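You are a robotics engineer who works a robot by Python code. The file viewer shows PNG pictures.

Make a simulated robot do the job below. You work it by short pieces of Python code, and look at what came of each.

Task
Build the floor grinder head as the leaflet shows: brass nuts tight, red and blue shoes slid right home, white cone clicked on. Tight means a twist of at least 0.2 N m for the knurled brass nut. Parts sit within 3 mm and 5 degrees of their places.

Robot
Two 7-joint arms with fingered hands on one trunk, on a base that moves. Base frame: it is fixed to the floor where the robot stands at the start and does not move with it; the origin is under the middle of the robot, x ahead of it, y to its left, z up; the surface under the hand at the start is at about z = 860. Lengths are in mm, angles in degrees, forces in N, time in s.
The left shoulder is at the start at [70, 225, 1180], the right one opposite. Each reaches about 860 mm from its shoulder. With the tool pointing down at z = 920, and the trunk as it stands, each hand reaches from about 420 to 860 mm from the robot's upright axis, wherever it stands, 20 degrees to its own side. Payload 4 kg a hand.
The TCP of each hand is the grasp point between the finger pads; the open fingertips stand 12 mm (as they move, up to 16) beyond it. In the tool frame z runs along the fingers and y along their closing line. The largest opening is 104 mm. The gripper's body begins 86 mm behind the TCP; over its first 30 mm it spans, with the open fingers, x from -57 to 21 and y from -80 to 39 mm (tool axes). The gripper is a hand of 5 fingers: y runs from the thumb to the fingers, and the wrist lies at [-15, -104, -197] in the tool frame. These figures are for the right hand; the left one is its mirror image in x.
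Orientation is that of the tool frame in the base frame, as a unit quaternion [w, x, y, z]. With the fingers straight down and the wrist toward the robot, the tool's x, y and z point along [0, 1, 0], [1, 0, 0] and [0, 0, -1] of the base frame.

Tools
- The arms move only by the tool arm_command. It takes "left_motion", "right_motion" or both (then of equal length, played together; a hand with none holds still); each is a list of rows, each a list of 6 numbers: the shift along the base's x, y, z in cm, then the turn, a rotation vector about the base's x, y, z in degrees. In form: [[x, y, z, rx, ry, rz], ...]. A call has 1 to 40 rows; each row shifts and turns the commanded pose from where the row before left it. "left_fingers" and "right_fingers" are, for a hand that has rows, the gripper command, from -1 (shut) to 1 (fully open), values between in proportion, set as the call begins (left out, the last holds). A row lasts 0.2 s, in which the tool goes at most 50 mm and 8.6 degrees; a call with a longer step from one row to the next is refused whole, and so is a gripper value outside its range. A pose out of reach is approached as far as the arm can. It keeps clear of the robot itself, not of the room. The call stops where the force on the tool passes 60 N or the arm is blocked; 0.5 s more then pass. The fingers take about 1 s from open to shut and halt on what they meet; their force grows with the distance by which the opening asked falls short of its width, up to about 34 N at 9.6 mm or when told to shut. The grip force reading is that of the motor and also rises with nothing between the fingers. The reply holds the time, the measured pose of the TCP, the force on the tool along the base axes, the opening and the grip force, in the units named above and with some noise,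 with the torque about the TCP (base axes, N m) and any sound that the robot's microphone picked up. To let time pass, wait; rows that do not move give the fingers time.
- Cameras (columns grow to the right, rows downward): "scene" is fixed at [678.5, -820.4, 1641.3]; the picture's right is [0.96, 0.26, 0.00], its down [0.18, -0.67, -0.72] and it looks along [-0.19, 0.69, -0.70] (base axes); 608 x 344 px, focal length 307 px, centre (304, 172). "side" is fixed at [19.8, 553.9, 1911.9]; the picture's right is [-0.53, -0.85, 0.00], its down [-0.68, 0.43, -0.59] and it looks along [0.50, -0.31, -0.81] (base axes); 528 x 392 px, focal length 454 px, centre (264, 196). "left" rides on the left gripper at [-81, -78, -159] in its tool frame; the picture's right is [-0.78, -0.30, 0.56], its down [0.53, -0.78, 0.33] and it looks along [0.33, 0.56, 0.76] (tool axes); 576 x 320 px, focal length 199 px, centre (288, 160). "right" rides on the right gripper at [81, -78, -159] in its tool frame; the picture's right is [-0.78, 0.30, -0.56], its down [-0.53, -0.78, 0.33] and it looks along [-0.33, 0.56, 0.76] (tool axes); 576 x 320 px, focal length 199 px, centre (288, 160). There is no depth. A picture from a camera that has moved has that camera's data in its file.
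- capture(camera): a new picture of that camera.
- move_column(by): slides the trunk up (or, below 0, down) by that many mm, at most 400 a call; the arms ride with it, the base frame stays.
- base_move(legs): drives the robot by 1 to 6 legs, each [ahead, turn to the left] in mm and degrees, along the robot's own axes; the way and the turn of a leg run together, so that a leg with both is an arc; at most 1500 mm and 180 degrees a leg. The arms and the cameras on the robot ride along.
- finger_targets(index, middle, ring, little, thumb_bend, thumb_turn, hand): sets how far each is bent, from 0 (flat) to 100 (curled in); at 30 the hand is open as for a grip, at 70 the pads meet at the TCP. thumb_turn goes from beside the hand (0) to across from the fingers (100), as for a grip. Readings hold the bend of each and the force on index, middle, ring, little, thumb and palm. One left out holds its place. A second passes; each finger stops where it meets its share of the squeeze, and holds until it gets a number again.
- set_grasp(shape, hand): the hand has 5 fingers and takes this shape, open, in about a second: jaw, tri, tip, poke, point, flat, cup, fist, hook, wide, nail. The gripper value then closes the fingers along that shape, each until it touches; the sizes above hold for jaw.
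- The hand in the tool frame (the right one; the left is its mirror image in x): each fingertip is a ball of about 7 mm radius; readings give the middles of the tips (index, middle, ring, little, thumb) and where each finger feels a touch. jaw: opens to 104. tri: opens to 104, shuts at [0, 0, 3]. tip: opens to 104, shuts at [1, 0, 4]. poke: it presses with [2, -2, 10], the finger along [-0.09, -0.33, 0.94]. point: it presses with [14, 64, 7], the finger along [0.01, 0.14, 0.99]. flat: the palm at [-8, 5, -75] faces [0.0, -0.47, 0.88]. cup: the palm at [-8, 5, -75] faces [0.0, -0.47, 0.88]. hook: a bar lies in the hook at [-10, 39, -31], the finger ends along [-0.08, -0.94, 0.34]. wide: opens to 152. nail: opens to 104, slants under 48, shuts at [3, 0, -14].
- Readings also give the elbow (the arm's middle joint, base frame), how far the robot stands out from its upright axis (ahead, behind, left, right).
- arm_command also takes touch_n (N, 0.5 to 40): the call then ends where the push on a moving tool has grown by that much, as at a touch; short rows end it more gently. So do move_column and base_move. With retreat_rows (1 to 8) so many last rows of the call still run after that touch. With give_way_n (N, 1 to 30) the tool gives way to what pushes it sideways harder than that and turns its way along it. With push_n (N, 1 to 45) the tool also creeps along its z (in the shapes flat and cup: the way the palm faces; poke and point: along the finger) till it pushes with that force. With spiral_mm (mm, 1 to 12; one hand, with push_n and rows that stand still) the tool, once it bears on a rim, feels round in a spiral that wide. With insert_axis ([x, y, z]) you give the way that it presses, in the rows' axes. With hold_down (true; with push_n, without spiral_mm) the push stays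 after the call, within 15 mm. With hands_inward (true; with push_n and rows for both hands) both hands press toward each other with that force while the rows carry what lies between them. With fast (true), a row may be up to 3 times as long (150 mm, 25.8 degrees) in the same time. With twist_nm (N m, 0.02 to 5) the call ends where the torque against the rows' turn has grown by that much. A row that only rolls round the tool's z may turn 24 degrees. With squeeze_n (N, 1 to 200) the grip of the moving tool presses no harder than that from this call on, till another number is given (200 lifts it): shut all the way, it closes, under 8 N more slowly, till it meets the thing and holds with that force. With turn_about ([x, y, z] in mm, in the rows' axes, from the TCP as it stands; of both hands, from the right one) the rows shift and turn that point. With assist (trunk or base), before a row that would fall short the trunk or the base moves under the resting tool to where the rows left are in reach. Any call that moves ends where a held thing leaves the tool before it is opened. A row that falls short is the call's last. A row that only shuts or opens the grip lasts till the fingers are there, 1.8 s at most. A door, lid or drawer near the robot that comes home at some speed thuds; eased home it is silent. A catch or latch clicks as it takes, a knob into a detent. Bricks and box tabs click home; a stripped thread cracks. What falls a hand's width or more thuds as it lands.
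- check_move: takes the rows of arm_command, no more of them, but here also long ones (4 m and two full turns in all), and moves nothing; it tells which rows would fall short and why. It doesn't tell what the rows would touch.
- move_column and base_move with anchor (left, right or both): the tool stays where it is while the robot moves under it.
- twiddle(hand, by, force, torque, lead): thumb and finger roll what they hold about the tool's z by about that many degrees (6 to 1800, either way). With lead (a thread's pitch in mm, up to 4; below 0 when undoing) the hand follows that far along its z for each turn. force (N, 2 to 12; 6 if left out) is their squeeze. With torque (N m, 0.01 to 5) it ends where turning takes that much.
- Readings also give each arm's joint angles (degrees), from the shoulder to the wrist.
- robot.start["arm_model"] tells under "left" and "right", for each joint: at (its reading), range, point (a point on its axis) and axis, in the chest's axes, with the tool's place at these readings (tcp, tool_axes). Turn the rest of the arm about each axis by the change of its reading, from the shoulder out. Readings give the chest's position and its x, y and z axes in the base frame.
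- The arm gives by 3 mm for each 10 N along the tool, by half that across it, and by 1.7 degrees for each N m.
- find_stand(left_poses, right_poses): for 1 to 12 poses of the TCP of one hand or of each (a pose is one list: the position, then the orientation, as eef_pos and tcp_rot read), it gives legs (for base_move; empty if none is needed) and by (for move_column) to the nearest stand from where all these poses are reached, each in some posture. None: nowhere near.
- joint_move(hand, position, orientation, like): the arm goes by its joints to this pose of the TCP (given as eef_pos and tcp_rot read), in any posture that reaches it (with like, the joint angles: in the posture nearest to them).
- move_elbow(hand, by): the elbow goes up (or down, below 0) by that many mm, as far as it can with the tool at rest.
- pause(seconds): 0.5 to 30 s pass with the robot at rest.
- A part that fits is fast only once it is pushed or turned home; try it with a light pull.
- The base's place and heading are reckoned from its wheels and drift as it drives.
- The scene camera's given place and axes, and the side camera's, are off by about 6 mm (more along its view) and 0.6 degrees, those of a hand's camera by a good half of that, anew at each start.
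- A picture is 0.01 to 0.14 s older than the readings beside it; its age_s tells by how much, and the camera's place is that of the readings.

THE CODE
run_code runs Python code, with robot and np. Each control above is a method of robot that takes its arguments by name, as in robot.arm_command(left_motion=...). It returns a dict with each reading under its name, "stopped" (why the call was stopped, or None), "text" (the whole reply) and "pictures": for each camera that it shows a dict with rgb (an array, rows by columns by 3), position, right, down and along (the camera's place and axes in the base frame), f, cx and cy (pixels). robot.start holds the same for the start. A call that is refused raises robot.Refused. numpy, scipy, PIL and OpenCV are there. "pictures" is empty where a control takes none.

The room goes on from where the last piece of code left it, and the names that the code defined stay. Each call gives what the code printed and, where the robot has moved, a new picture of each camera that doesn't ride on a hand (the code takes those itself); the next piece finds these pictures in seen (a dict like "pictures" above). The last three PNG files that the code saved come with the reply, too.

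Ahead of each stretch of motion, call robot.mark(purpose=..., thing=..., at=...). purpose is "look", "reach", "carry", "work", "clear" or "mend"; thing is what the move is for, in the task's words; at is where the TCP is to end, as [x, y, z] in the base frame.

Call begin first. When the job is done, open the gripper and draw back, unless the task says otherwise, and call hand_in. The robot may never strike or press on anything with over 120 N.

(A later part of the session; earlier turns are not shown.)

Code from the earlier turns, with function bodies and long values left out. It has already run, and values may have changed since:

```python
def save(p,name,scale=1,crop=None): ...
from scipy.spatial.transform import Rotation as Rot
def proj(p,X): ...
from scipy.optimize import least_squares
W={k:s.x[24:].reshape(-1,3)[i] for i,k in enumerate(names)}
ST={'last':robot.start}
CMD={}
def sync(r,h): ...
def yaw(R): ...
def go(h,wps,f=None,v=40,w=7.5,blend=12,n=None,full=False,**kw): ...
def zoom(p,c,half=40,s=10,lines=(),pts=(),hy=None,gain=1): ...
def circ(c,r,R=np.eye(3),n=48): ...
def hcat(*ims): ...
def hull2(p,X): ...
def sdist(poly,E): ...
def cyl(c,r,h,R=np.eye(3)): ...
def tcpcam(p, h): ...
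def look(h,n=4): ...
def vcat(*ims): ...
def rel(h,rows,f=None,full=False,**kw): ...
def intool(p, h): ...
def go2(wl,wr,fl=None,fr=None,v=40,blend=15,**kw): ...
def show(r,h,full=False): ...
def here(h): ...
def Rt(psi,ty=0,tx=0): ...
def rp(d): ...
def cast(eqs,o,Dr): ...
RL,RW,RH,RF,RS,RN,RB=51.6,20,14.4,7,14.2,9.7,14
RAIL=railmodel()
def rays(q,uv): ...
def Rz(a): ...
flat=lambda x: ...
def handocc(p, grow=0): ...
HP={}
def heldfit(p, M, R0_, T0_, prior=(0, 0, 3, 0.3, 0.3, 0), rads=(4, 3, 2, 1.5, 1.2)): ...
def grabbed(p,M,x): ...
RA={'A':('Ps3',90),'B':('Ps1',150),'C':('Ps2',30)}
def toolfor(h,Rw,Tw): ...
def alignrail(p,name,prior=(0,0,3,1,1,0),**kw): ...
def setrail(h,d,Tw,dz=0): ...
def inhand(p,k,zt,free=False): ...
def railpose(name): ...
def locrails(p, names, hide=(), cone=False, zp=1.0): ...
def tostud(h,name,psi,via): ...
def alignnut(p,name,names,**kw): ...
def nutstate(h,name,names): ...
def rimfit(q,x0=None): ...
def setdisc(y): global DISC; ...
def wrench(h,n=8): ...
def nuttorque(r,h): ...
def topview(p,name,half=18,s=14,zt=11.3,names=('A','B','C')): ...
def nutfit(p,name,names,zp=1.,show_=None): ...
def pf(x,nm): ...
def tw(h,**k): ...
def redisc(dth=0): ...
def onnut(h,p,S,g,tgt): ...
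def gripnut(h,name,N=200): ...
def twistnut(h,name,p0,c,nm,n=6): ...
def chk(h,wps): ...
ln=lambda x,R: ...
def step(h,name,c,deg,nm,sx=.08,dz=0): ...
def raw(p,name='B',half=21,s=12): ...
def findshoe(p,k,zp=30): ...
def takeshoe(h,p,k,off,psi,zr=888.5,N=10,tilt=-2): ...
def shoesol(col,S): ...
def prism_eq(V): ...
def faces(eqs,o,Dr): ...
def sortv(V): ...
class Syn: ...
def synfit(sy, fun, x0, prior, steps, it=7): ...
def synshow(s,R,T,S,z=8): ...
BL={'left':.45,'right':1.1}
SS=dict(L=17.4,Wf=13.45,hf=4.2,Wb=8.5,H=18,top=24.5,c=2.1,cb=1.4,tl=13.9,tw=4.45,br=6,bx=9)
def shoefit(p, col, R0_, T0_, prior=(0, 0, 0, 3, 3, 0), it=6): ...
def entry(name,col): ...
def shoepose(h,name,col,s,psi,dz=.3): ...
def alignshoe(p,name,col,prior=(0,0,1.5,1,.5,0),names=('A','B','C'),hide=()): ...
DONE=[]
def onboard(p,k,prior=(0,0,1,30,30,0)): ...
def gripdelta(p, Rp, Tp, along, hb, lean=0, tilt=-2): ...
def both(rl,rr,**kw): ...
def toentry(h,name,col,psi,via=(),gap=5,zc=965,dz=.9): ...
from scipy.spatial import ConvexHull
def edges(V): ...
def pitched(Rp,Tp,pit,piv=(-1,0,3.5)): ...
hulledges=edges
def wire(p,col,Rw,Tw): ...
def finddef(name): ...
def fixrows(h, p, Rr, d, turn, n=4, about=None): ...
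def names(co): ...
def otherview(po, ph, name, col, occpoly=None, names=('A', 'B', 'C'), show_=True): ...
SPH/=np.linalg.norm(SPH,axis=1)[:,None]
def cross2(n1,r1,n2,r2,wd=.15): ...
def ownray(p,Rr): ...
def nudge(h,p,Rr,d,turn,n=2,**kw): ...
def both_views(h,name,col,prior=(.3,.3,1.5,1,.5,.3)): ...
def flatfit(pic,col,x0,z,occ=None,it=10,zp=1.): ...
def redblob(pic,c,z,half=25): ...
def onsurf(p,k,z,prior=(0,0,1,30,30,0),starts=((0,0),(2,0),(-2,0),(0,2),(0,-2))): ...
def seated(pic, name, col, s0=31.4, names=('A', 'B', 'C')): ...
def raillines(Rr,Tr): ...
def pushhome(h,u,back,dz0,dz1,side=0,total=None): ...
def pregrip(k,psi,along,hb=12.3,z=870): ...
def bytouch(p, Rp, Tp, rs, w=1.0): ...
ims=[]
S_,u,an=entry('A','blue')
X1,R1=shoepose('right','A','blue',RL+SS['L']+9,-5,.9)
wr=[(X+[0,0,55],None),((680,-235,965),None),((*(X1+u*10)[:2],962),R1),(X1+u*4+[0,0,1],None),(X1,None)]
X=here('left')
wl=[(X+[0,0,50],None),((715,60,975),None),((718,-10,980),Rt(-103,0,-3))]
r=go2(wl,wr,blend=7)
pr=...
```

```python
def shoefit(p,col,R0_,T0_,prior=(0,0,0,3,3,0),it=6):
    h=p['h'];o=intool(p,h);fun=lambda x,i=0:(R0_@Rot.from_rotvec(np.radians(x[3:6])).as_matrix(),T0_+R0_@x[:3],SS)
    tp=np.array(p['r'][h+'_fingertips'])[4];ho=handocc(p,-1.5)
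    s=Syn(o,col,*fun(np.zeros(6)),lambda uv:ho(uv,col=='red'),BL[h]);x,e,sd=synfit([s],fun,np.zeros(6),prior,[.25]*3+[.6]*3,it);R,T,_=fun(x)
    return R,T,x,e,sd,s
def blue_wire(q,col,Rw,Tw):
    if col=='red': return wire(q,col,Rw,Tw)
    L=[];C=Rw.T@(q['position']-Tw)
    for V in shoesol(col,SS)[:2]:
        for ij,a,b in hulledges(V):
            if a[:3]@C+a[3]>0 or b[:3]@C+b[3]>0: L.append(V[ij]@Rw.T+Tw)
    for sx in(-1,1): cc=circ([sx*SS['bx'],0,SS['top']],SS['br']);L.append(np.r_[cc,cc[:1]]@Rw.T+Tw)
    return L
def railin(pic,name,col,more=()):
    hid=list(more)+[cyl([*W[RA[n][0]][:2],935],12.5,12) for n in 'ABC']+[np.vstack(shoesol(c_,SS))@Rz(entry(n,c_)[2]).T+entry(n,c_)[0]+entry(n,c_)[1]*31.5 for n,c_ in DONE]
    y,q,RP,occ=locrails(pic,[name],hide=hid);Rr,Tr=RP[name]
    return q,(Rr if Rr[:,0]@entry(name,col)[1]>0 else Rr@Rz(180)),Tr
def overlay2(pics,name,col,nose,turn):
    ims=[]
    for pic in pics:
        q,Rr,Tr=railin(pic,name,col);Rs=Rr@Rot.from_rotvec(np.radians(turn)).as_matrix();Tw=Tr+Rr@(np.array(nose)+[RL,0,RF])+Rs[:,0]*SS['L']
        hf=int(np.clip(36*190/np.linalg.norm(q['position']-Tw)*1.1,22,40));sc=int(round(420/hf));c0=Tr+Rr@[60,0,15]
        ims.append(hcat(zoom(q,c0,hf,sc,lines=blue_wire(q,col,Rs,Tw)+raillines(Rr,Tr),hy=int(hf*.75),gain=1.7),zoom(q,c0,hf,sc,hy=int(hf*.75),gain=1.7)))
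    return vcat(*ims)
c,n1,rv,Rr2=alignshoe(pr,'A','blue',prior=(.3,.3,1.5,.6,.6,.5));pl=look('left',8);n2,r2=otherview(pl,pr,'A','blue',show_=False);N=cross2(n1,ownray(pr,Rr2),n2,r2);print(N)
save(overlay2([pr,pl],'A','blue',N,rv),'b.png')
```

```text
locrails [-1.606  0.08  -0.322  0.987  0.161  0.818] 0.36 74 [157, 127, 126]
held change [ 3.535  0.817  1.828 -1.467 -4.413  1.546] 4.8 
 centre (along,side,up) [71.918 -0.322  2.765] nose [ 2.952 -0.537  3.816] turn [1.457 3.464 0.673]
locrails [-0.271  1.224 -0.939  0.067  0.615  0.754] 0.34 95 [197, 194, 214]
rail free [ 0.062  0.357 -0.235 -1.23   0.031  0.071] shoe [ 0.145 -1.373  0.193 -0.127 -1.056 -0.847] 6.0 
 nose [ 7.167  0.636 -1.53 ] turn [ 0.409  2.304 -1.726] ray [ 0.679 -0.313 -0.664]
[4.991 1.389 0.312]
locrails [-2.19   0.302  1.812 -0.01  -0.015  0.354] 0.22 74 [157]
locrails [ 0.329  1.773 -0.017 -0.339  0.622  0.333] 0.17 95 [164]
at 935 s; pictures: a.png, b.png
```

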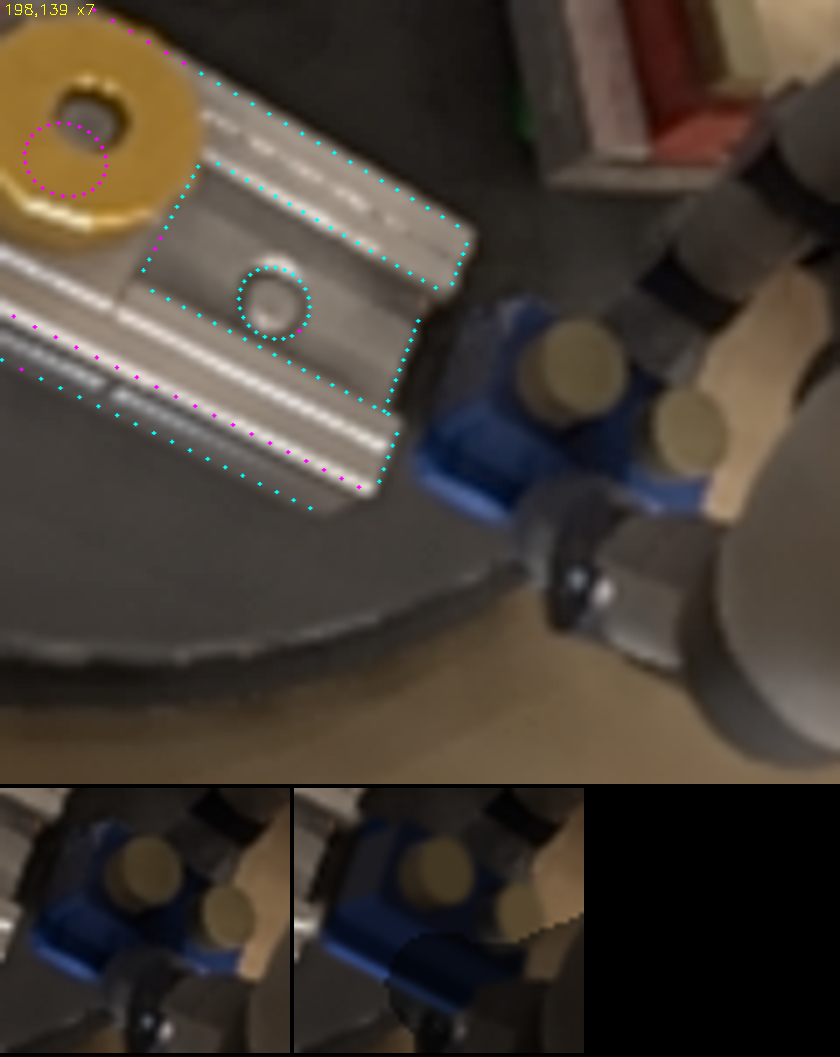

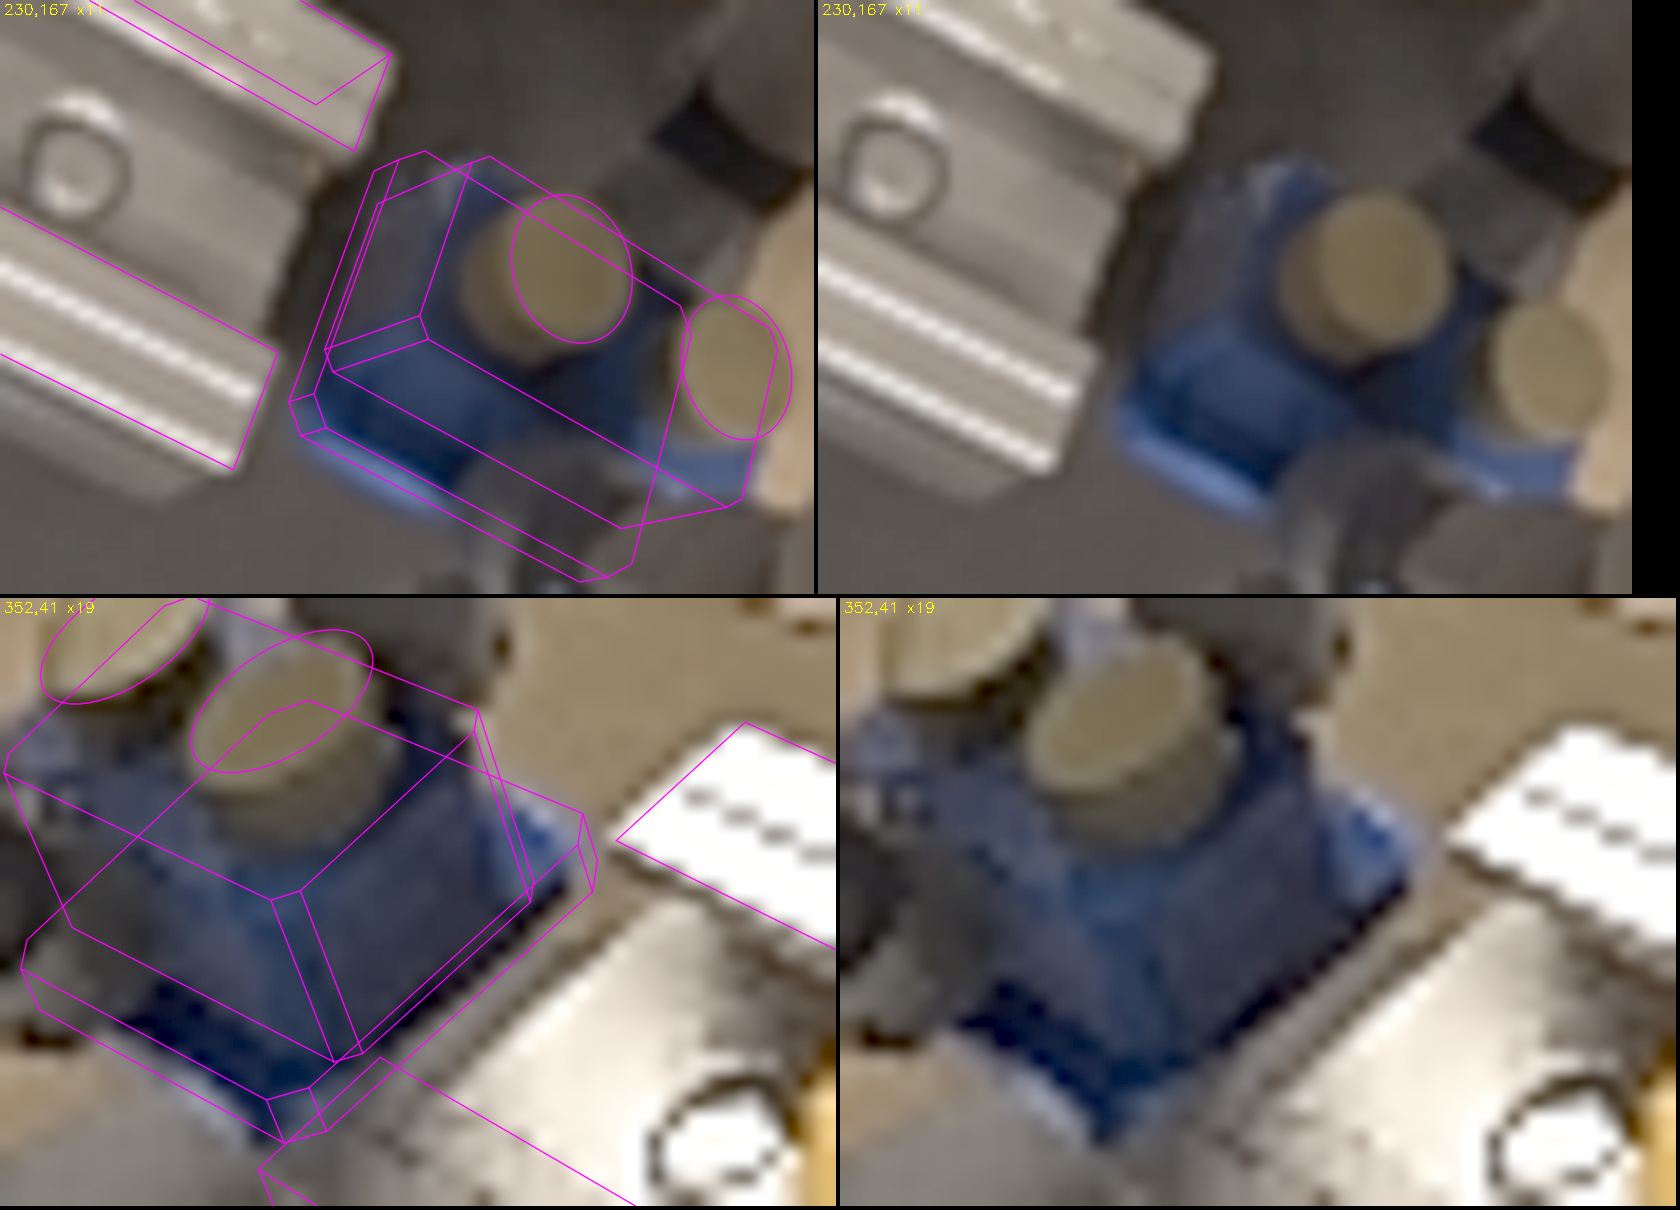

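```python
u=Rr2[:,0].copy();u[2]=0;u/=np.linalg.norm(u);sv=np.cross([0,0,1],u)
robot.mark(purpose='work',thing='blue shoe',at=[float(v) for v in here('right')-u*19]);Xa=here('right')
r=rel('right',[list(-u*1.5-sv*1.0+[0,0,1.1])]+[list(-u*2.5)]*7,touch_n=4.5,full=True)
print('went',(here('right')-Xa)@-u,(here('right')-Xa)@sv)
pr=look('right',6);pl=look('left',6)
save(vcat(zoom(pr,(262,195),60,7,hy=45,gain=1.5),zoom(pl,(385,65),50,8,hy=30,gain=1.4)),'c.png')
```

```text
t 937.1 right pos [538.0, -129.2, 932.8] yaw -5.8 zax [ 0.054 -0.006] F [-0.5, -1.8, -0.2] T [-0.03, 0.02, 0.01] w 12.7 gf 8.0 | stop: stopped in row 7 (right hand): the force on the tool changed by as much as was asked; the commanded pose now l
    ['right_touch: [[0.7, 6.8, 3.5], -, -, -, [-1.0, -11.6, 2.9]]']
    tips [[1.4, 10.2, 4.1], [-8.1, -1.5, -58.6], [-24.0, -3.7, -65.6], [-37.0, -5.0, -71.8], [-1.4, -15.9, 1.6]] ff [6.6, 0.0, 0.0, 0.0, 7.2, 0.0] 
    q [62.9, 43.7, -76.4, 139.7, 32.2, -103.6, 88.9] elbow [412.8, -438.3, 1072.8]
went 10.683871212419175 0.8802817256091173
at 937 s; pictures: scene, side, c.png
```

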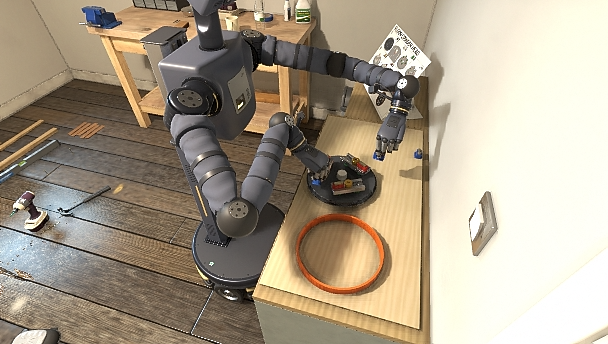

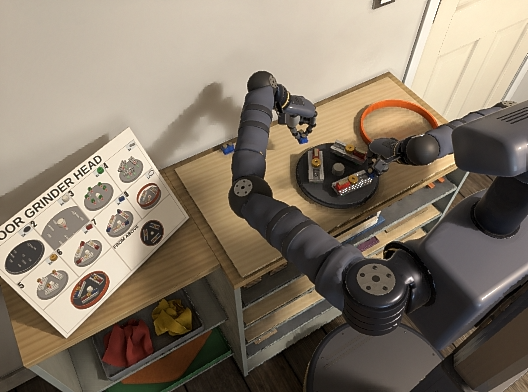

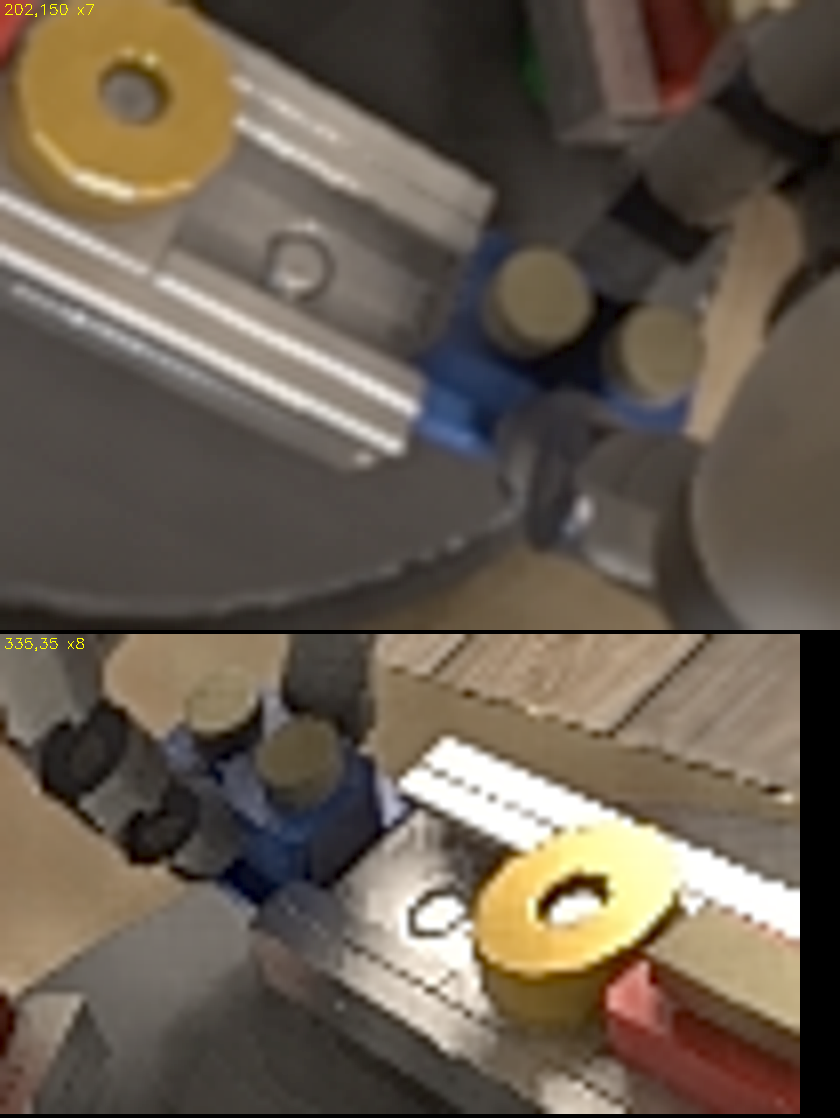

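```python
def jointfit(pics,h,name,col,nose0,turn0,prior=(.1,.1,.1,.5,.15,.3),it=8):
    # one pose of the shoe in the rail's frame that fits all pictures
    ph=[p_ for p_ in pics if p_['h']==h][0];T,R=tcpcam(ph,h);tp=np.array(ph['r'][h+'_fingertips'])
    caps=lambda a,b,r_:np.vstack([np.array(a)+r_*SPH,np.array(b)+r_*SPH])@R.T+T
    fing=[caps(tp[0],tp[0]+[0,7,-15],7.3),caps(tp[0]+[0,7,-15],[0,38,-45],9)];thumb=[caps(tp[4],tp[4]+[0,-10,-24],8.3),caps(tp[4]+[0,-10,-24],[0,-45,-55],12)]
    sg=1 if h=='left' else -1;rest=[caps([0,38,-45],[0,25,-95],13),caps([17*sg,35,-45],[50*sg,25,-60],13)]
    FR=[];sy=[];x0=np.r_[nose0,turn0].astype(float)
    def pose(x,Rr,Tr): Rs=Rr@Rot.from_rotvec(np.radians(x[3:])).as_matrix();return Rs,Tr+Rr@(x[:3]+[RL,0,RF])+Rs[:,0]*SS['L'],SS
    S_,u_,an=entry(name,col);Rw=R@HP[h][0];Vw=np.vstack(shoesol(col,SS))@Rw.T+T+R@HP[h][1]
    for pic in pics:
        q,Rr,Tr=railin(pic,name,col,more=[Vw]+(fing+thumb+rest if pic is not ph else []));FR.append((Rr,Tr));Rs,Tw,_=pose(x0,Rr,Tr)
        near=thumb if (q['position']-T)@R[:,1]<0 else fing+rest;ho=handocc(pic,-1.5)
        def oc(uv,q=q,Rr=Rr,Tr=Tr,Rs=Rs,Tw=Tw,near=near,pic=pic,ho=ho):
            D=rays(q,uv);t1=cast(RAIL['eq'],Rr.T@(q['position']-Tr),D@Rr)[0];t2=cast([ConvexHull(V).equations for V in shoesol(col,SS)],Rs.T@(q['position']-Tw),D@Rs)[0]
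            m=(t1<t2)&np.isfinite(t2)
            if pic is ph: return m|ho(uv,False)
            for X in near: m|=sdist(hull2(q,X),uv)<0
            return m
        sy.append(Syn(q,col,Rs,Tw,SS,oc,BL[pic['h']]))
    fun=lambda x,i=0:pose(x,*FR[i]);x,e,sd=synfit(sy,fun,x0,prior,[.3]*3+[.7]*3,it)
    print('joint: nose',x[:3],'turn',x[3:],e,'sd',sd)
    return x,[synshow(s_,*fun(x,i),6) for i,s_ in enumerate(sy)],FR[[p_['h'] for p_ in pics].index(h)]
for st in((1,0,0,0,-6,0),(-1,0,0,0,-10,0)):
    x,ims,fr=jointfit([pr,pl],'right','A','blue',st[:3],st[3:])
save(vcat(*ims),'a.png');save(overlay2([pr,pl],'A','blue',x[:3],x[3:]),'b.png')
```

```text
locrails [-0.797  0.261  0.78   0.088  0.064  0.258] 0.22 75 [131]
locrails [ 0.115  1.453  0.027 -0.079  0.65   0.23 ] 0.16 96 [138]
joint: nose [ 0.999  0.081 -1.739] turn [-1.686 -9.795  0.332] 6.3 sd [0.17  0.15  0.161 0.505 0.446 0.575]
locrails [-0.797  0.261  0.78   0.088  0.064  0.258] 0.22 75 [131]
locrails [ 0.115  1.453  0.027 -0.079  0.65   0.23 ] 0.16 96 [138]
joint: nose [ 0.682  0.415 -1.692] turn [-1.233 -9.53  -1.086] 6.2 sd [0.18  0.154 0.157 0.484 0.475 0.526]
locrails [-0.82   0.237  0.797  0.103  0.066  0.247] 0.22 75 [148]
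locrails [ 0.157  1.47   0.13  -0.122  0.658  0.236] 0.16 96 [161]
at 937 s; pictures: a.png, b.png
```

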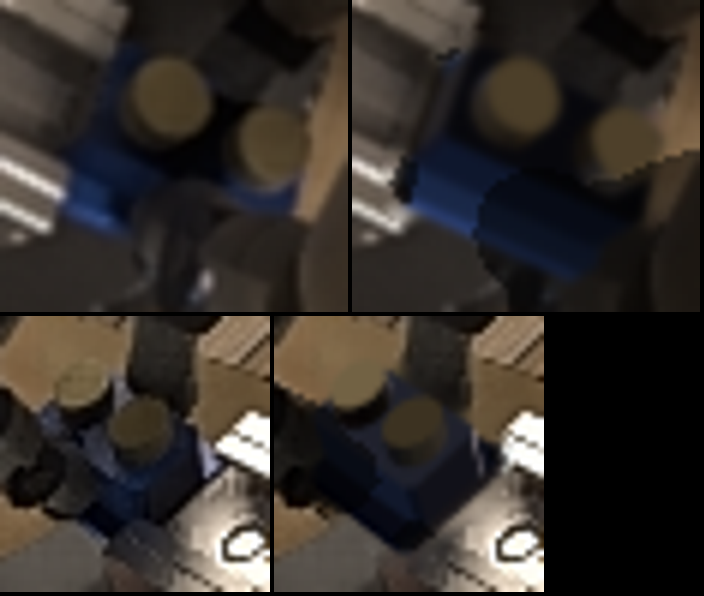

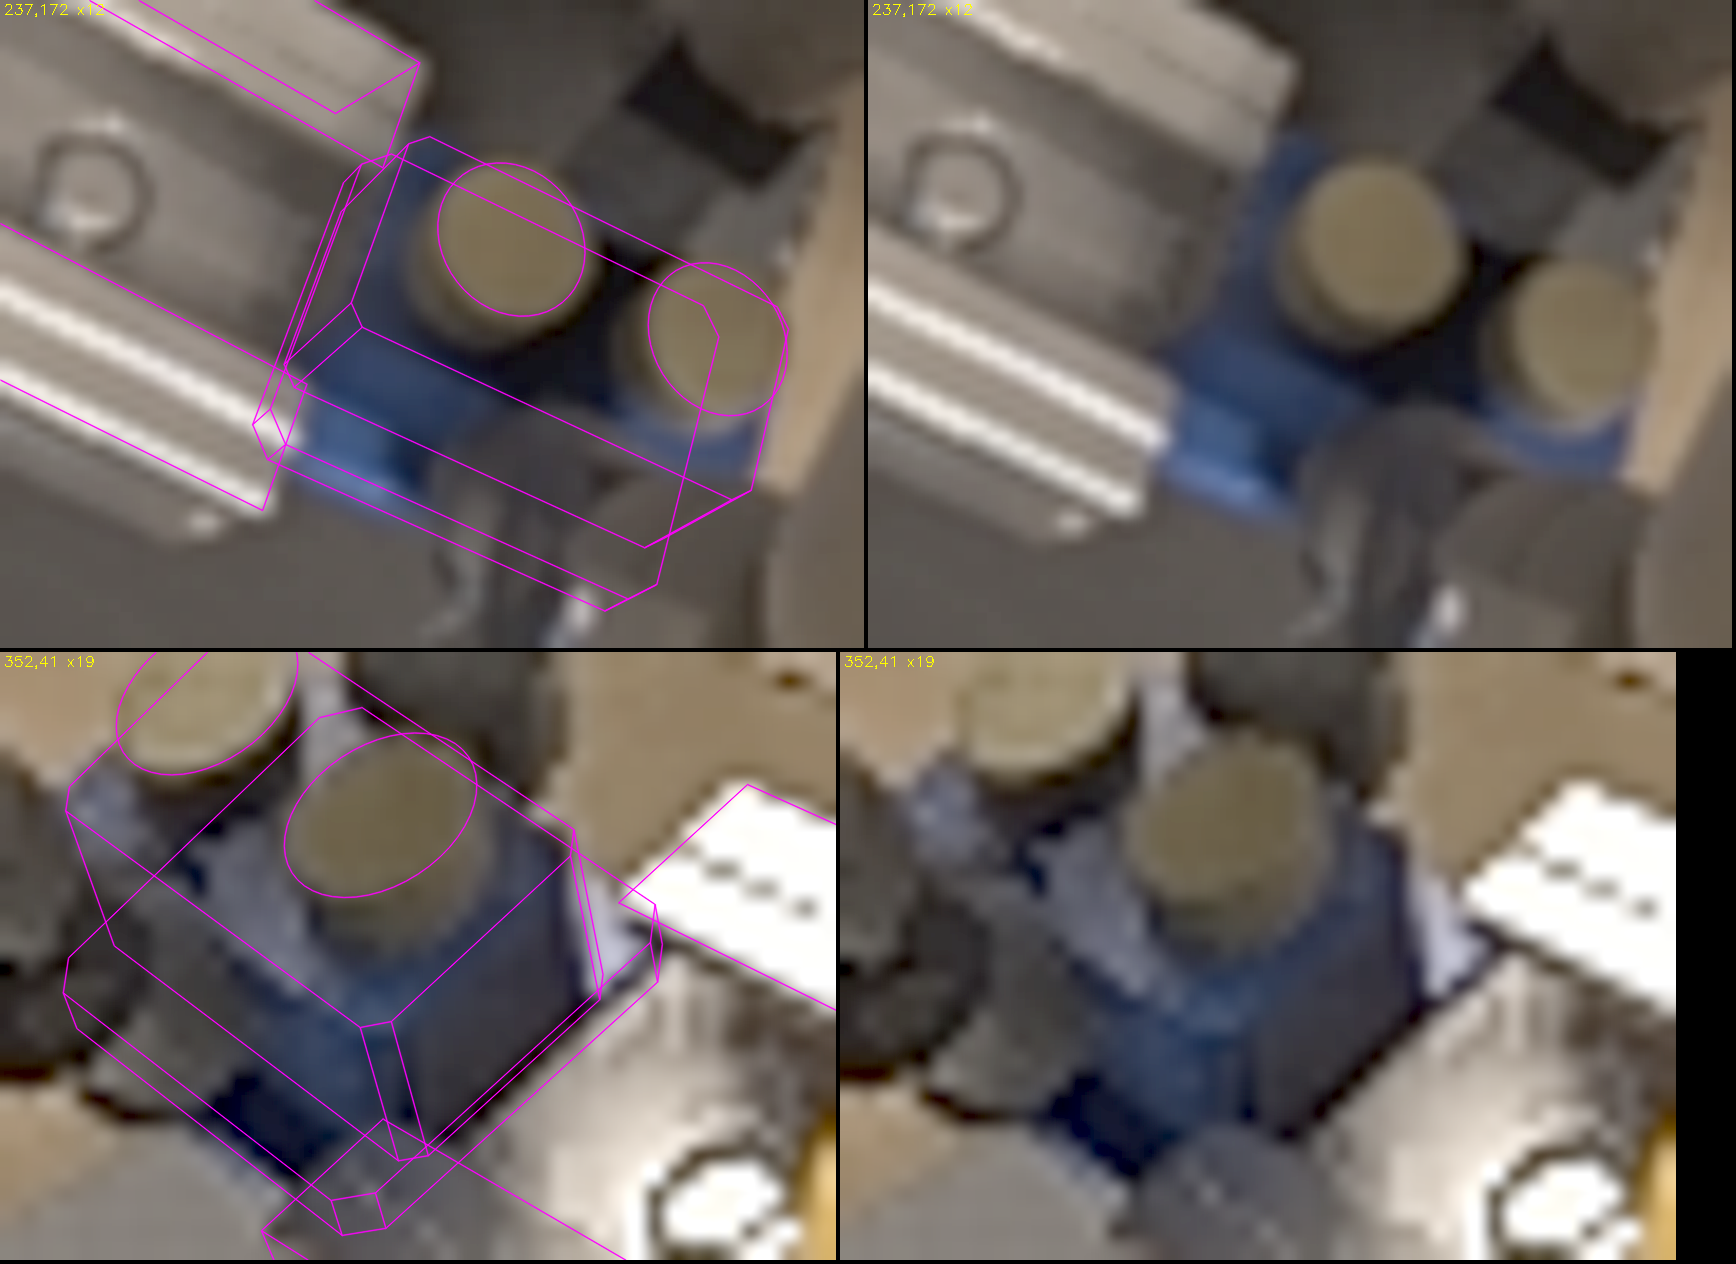

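```python
def setHP(ph,x,fr):
    T,R=tcpcam(ph,ph['h']);Rr,Tr=fr;Rs=Rr@Rot.from_rotvec(np.radians(x[3:])).as_matrix();Tw=Tr+Rr@(x[:3]+[RL,0,RF])+Rs[:,0]*SS['L']
    if (R.T@Rs)[:,0]@HP[ph['h']][0][:,0]<0: Rs=Rs@Rz(180)
    HP[ph['h']]=(R.T@Rs,R.T@(Tw-T));print('in tool',HP[ph['h']][1])
setHP(pr,x,fr);Rr2=fr[0]
dT,Q=fixrows('right',pr,Rr2,(4.5,-.2,2.4),(1.2,9.7,.4));Xc,Rc=CMD['right'];print(dT)
chk('right',[(Xc+u*2,None),(Xc+dT,Q.as_matrix()@Rc),(Xc+dT-u*25,None)])
print([(j['range']) for j in robot.start['arm_model']['right']['joints']] if 'joints' in robot.start['arm_model']['right'] else robot.start['arm_model']['right'].keys())
```

```text
in tool [ 0.049 -3.399 15.461]
[-0.993 -7.304 -0.73 ]
every row is in reach
right fingertips at the last pose, as now bent (base frame): [[548.0, -111.0, 929.0], [530.0, -129.0, 988.0], [526.0, -147.0, 992.0], [523.0, -159.0, 995.0], [523.0, -111.0, 929.0]]
dict_keys(['at', 'range', 'point', 'axis', 'slides', 'tcp', 'tool_axes'])
at 937 s; pictures: scene, side
```

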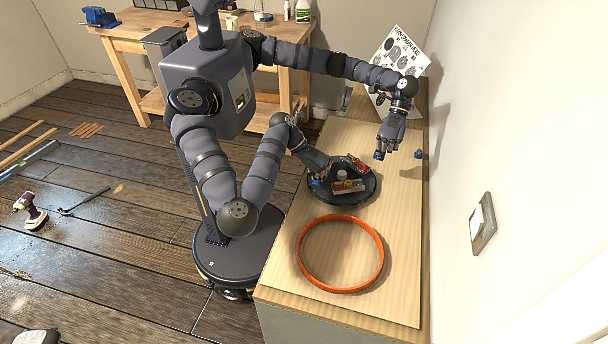

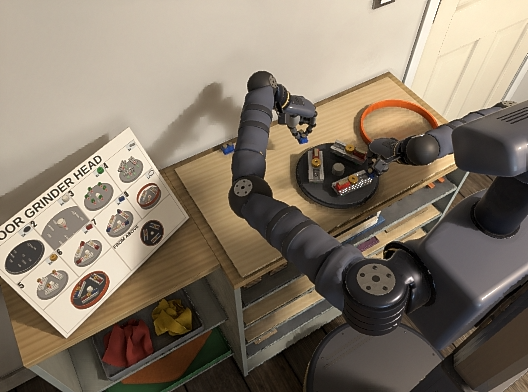

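```python
robot.mark(purpose='mend',thing='blue shoe',at=[float(v) for v in Xc+dT])
go('right',[(Xc+u*3,None),(Xc+dT+u*3,Q.as_matrix()@Rc),(Xc+dT,None)],blend=0,v=6,w=6,full=True)
def measure(h,name,col,nose0,turn0=(0,0,0),ov=True):
    ph=look(h,6);po=look('left' if h=='right' else 'right',6);x,ims,fr=jointfit([ph,po],h,name,col,nose0,turn0);x,ims,fr=jointfit([ph,po],h,name,col,x[:3],x[3:]*.7)
    setHP(ph,x,fr)
    if ov: save(overlay2([ph,po],name,col,x[:3],x[3:]),'b.png')
    return ph,fr[0],x
pr,Rr2,x=measure('right','A','blue',(5.3,0,.6))
```

```text
t 938.2 right pos [536.3, -136.0, 931.7] yaw -6.2 zax [0.087 0.162] F [0.2, 0.6, -1.2] T [0.01, 0.02, 0.04] w 12.7 gf 8.0 | stop: 
    ['right_touch: [[0.6, 7.0, 4.0], -, -, -, [-1.5, -10.7, 4.6]]']
    tips [[1.4, 10.2, 4.1], [-8.1, -1.5, -58.6], [-24.0, -3.7, -65.6], [-37.0, -5.0, -71.8], [0.3, -15.5, 2.2]] ff [6.8, 0.1, 0.0, 0.0, 6.8, 0.0] 
    q [57.8, 53.1, -73.1, 142.9, 29.6, -90.0, 91.3] elbow [372.1, -477.5, 1074.5]
locrails [-1.588  1.036  1.504  0.176  0.068  0.428] 0.25 70 [159]
locrails [-0.964  1.153 -0.392 -0.104  0.582  0.011] 0.17 98 [160]
joint: nose [1.869 1.228 1.797] turn [ 1.327  5.772 -0.61 ] 6.4 sd [0.131 0.118 0.147 0.479 0.465 0.448]
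locrails [-1.588  1.036  1.504  0.176  0.068  0.428] 0.25 70 [159]
locrails [-0.964  1.153 -0.392 -0.104  0.582  0.011] 0.17 98 [160]
joint: nose [1.033 1.061 2.529] turn [ 1.581  7.727 -0.12 ] 6.4 sd [0.129 0.145 0.152 0.504 0.484 0.458]
in tool [ 3.26  -2.691 16.001]
locrails [-1.588  1.036  1.504  0.176  0.068  0.428] 0.25 70 [159]
locrails [-0.943  1.159 -0.339 -0.12   0.585  0.01 ] 0.17 98 [166]
at 938 s; pictures: scene, side, b.png
```

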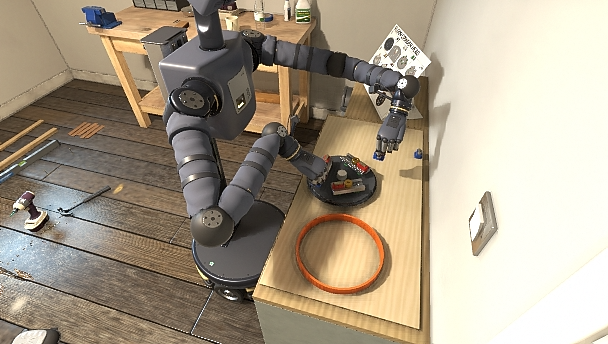

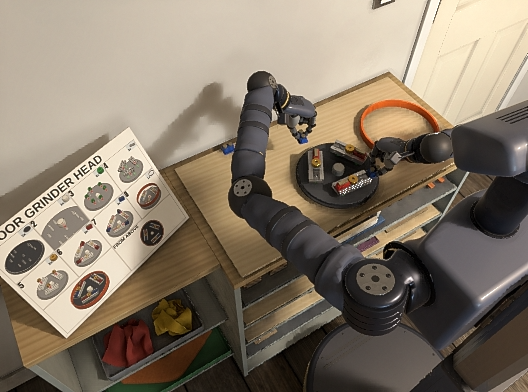

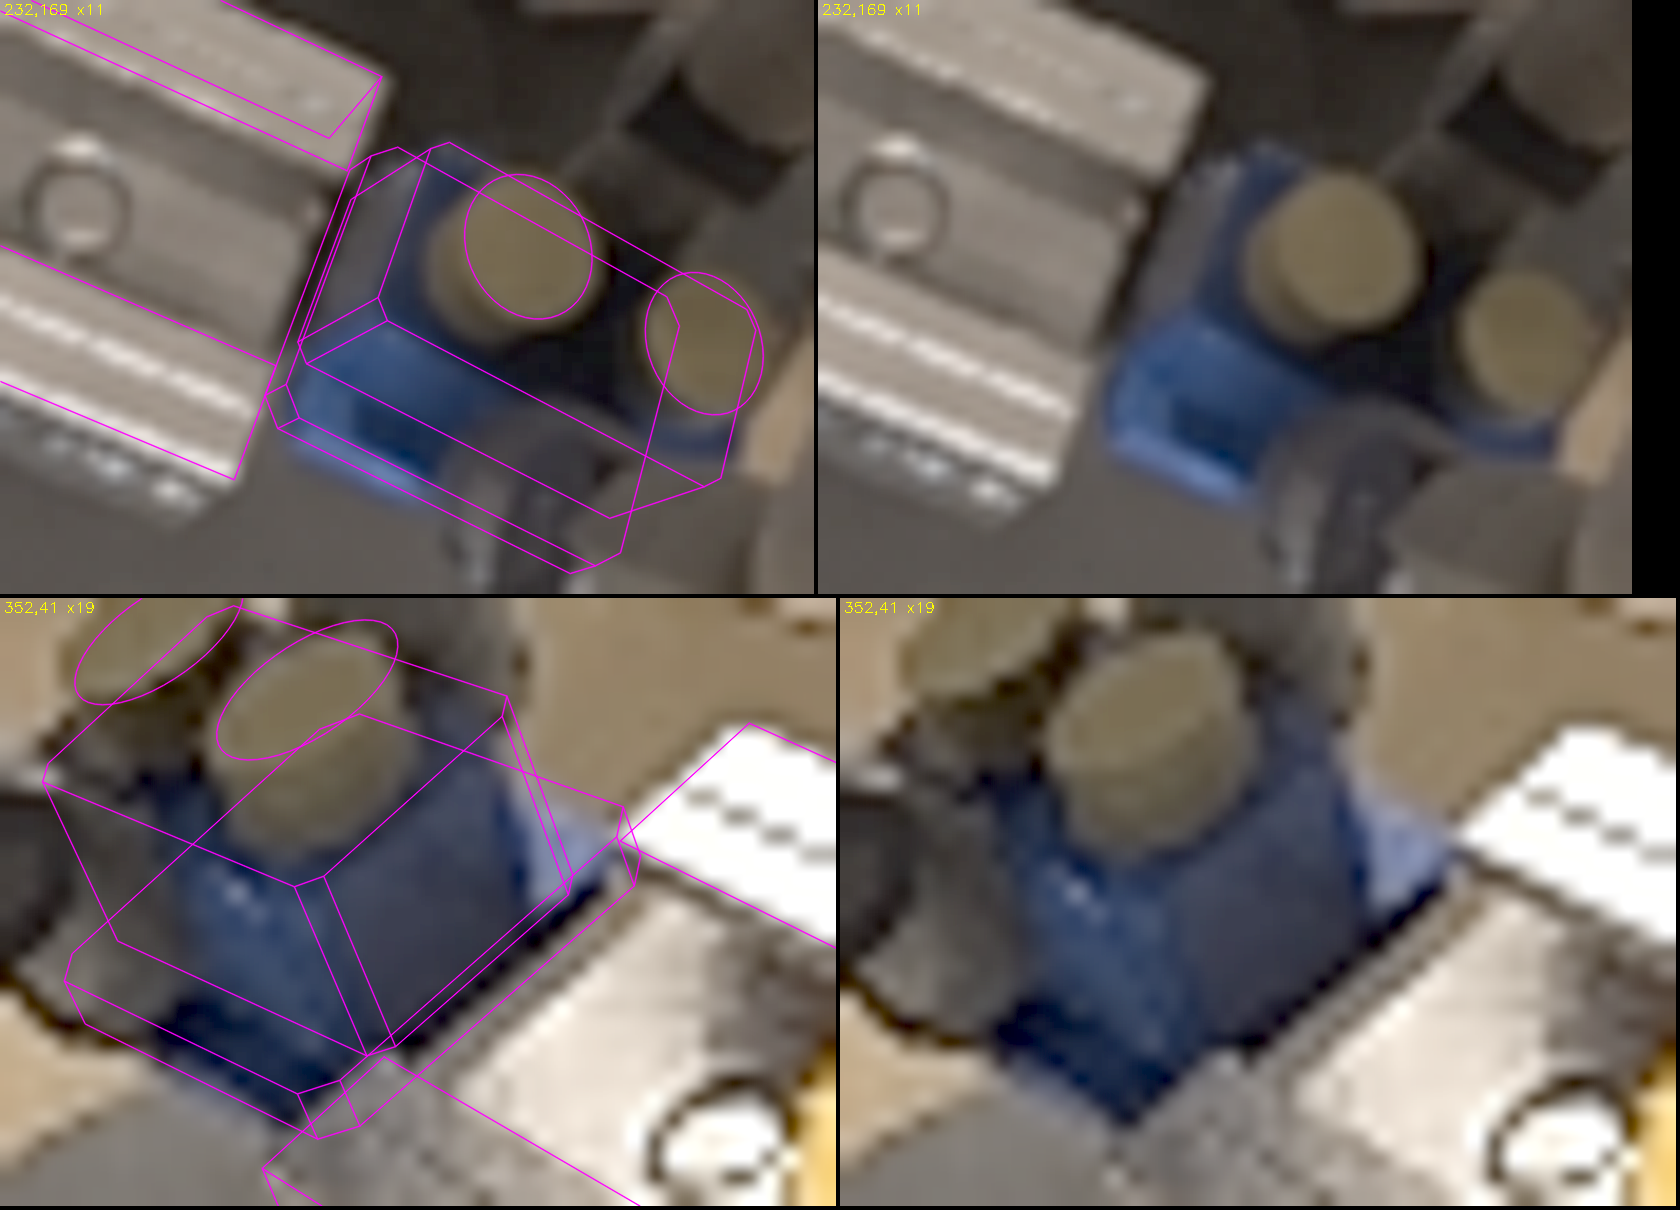

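```python
pl=look('left',8)
def pointfit(obs,name,col,x0,prior=(.02,.02,.02,.25,.08,.25)):
    FR={}
    for pic,P_,uv,w_ in obs:
        if id(pic) not in FR: FR[id(pic)]=railin(pic,name,col)
    def f(x):
        r_=[]
        for pic,P_,uv,w_ in obs:
            q,Rr,Tr=FR[id(pic)];Rs=Rr@Rot.from_rotvec(np.radians(x[3:])).as_matrix();Tw=Tr+Rr@(x[:3]+[RL,0,RF])+Rs[:,0]*SS['L']
            r_+=list(w_*(proj(q,Rs@np.array(P_,float)+Tw)[0]-uv))
        return np.r_[r_,(x-x0)*prior]
    s_=least_squares(f,np.array(x0,float));print('points: nose',s_.x[:3],'turn',s_.x[3:],'res',np.round(s_.fun[:-6],1));return s_.x
o1=lambda x,y:np.array([232+x/11,169+y/11]);o2=lambda x,y:np.array([352+x/19,41+(y-598)/19])
obs=[(pr,(-9,0,24.5),o1(535,246),1),(pr,(9,0,24.5),o1(708,342),1),(pr,(-16.4,-12.4,2.1),o1(296,428),1),(pr,(-16.7,-7.8,18),o1(378,316),.7),(pr,(-16.7,7.8,18),o1(445,150),.7),
     (pl,(-9,0,24.5),o2(303,706),1),(pl,(-16.7,-7.8,18),o2(497,728),.6),(pl,(-16.4,-12.4,2.1),o2(606,848),.8),(pl,(-16.4,12.4,0),o2(300,1130),.8)]
x=pointfit(obs,'A','blue',(4,0,.5,0,0,0))
save(overlay2([pr,pl],'A','blue',x[:3],x[3:]),'b.png')
```

```text
locrails [-1.588  1.036  1.504  0.176  0.068  0.428] 0.25 70 [159]
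locrails [-0.923  1.188 -0.304 -0.123  0.594  0.011] 0.18 99 [166]
points: nose [3.969 1.079 0.448] turn [ 0.179  1.073 -1.842] res [-0.6  0.1  0.6  0.   0.4 -0.5  0.4 -0.1 -0.1  0.4  0.  -0.1  0.1 -0.   0.2  0.2  0.8  0.3]
locrails [-1.588  1.036  1.504  0.176  0.068  0.428] 0.25 70 [159]
locrails [-0.923  1.188 -0.304 -0.123  0.594  0.011] 0.18 99 [166]
at 938 s; pictures: b.png
```

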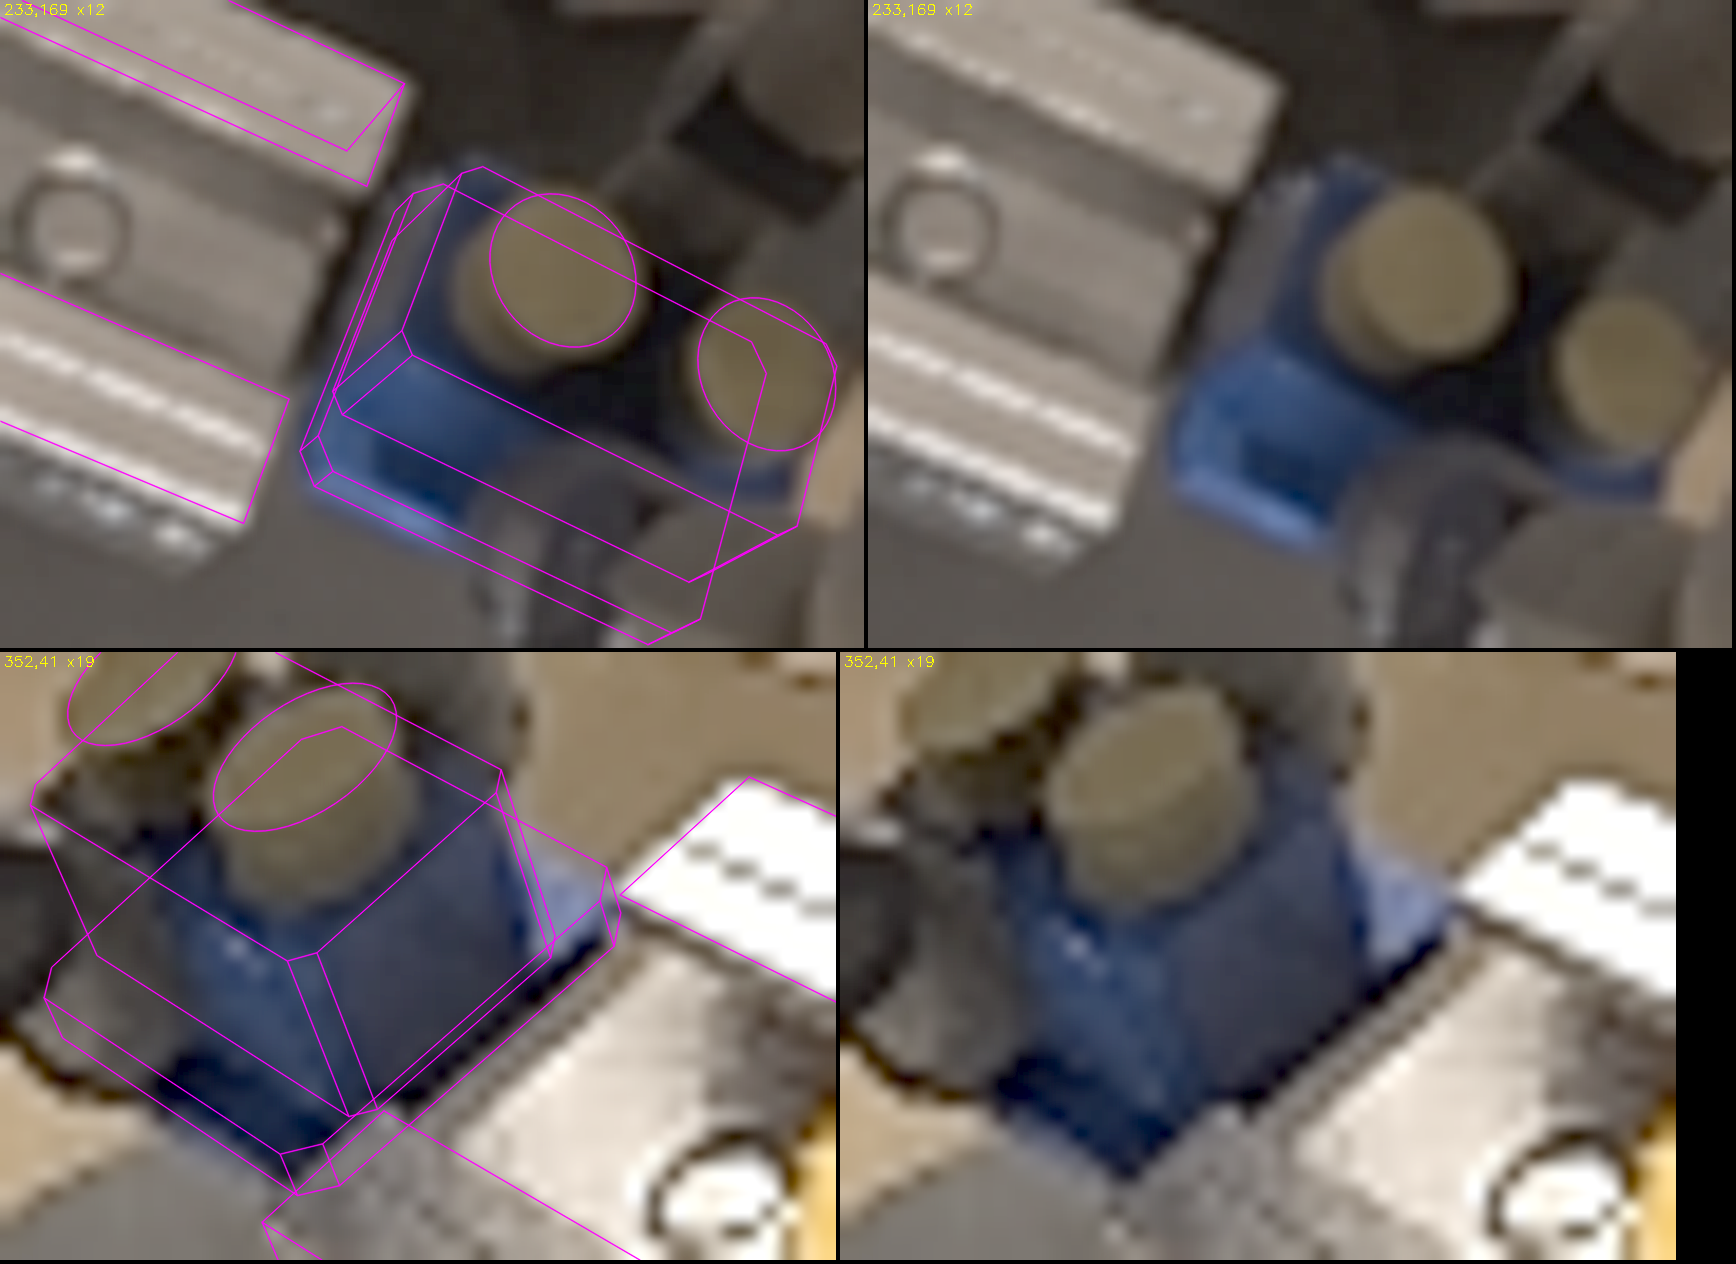

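```python
q,Rr,Tr=railin(pr,'A','blue');setHP(pr,x,(Rr,Tr));Rr2=Rr
def ownnose(ph,name,col):
    h=ph['h'];q,Rr,Tr=railin(ph,name,col);T,R=tcpcam(ph,h);Rw=R@HP[h][0];Tw=T+R@HP[h][1];Rs=Rw if Rw[:,0]@Rr[:,0]>0 else Rw@Rz(180)
    n_=Rr.T@(Tw-Rs[:,0]*SS['L']-Tr)-[RL,0,RF];rv=np.degrees(Rot.from_matrix(Rr.T@Rs).as_rotvec());print('own: nose',n_,'turn',rv);return n_,rv,Rr
robot.mark(purpose='carry',thing='blue shoe',at=[float(v) for v in here('right')-u*4])
nudge('right',pr,Rr2,(-1.6,-1.3,.2),(0,0,0),n=2,full=True)
pr=look('right',6);pl=look('left',6);n1,rv,Rr2=ownnose(pr,'A','blue')
save(overlay2([pr,pl],'A','blue',n1,rv),'b.png')
```

```text
locrails [-1.588  1.036  1.504  0.176  0.068  0.428] 0.25 70 [159]
in tool [ 0.2   -3.125 15.512]
t 939.0 right pos [533.7, -134.6, 931.2] yaw -6.2 zax [0.089 0.163] F [-0.4, -0.7, 0.8] T [0.01, 0.01, 0.0] w 12.5 gf 8.0 | stop: 
    ['right_touch: [[2.0, 7.9, 3.7], -, -, -, [0.0, -11.6, 3.6]]']
    tips [[1.7, 10.5, 4.5], [-8.1, -1.5, -58.6], [-24.0, -3.7, -65.6], [-37.0, -5.0, -71.8], [0.7, -15.2, 2.4]] ff [6.6, 0.0, 0.0, 0.0, 6.6, 0.1] 
    q [57.7, 52.8, -73.2, 143.2, 29.4, -90.6, 91.6] elbow [370.5, -478.9, 1071.1]
locrails [-1.81   0.047  0.053  0.265  0.185  0.444] 0.27 74 [166]
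own: nose [ 2.644 -0.597  1.539] turn [ 0.153  0.903 -1.945]
locrails [-1.81   0.047  0.053  0.265  0.185  0.444] 0.27 74 [166]
locrails [-0.925  1.043 -0.213 -0.102  0.593  0.019] 0.18 100 [164]
at 939 s; pictures: scene, side, b.png
```

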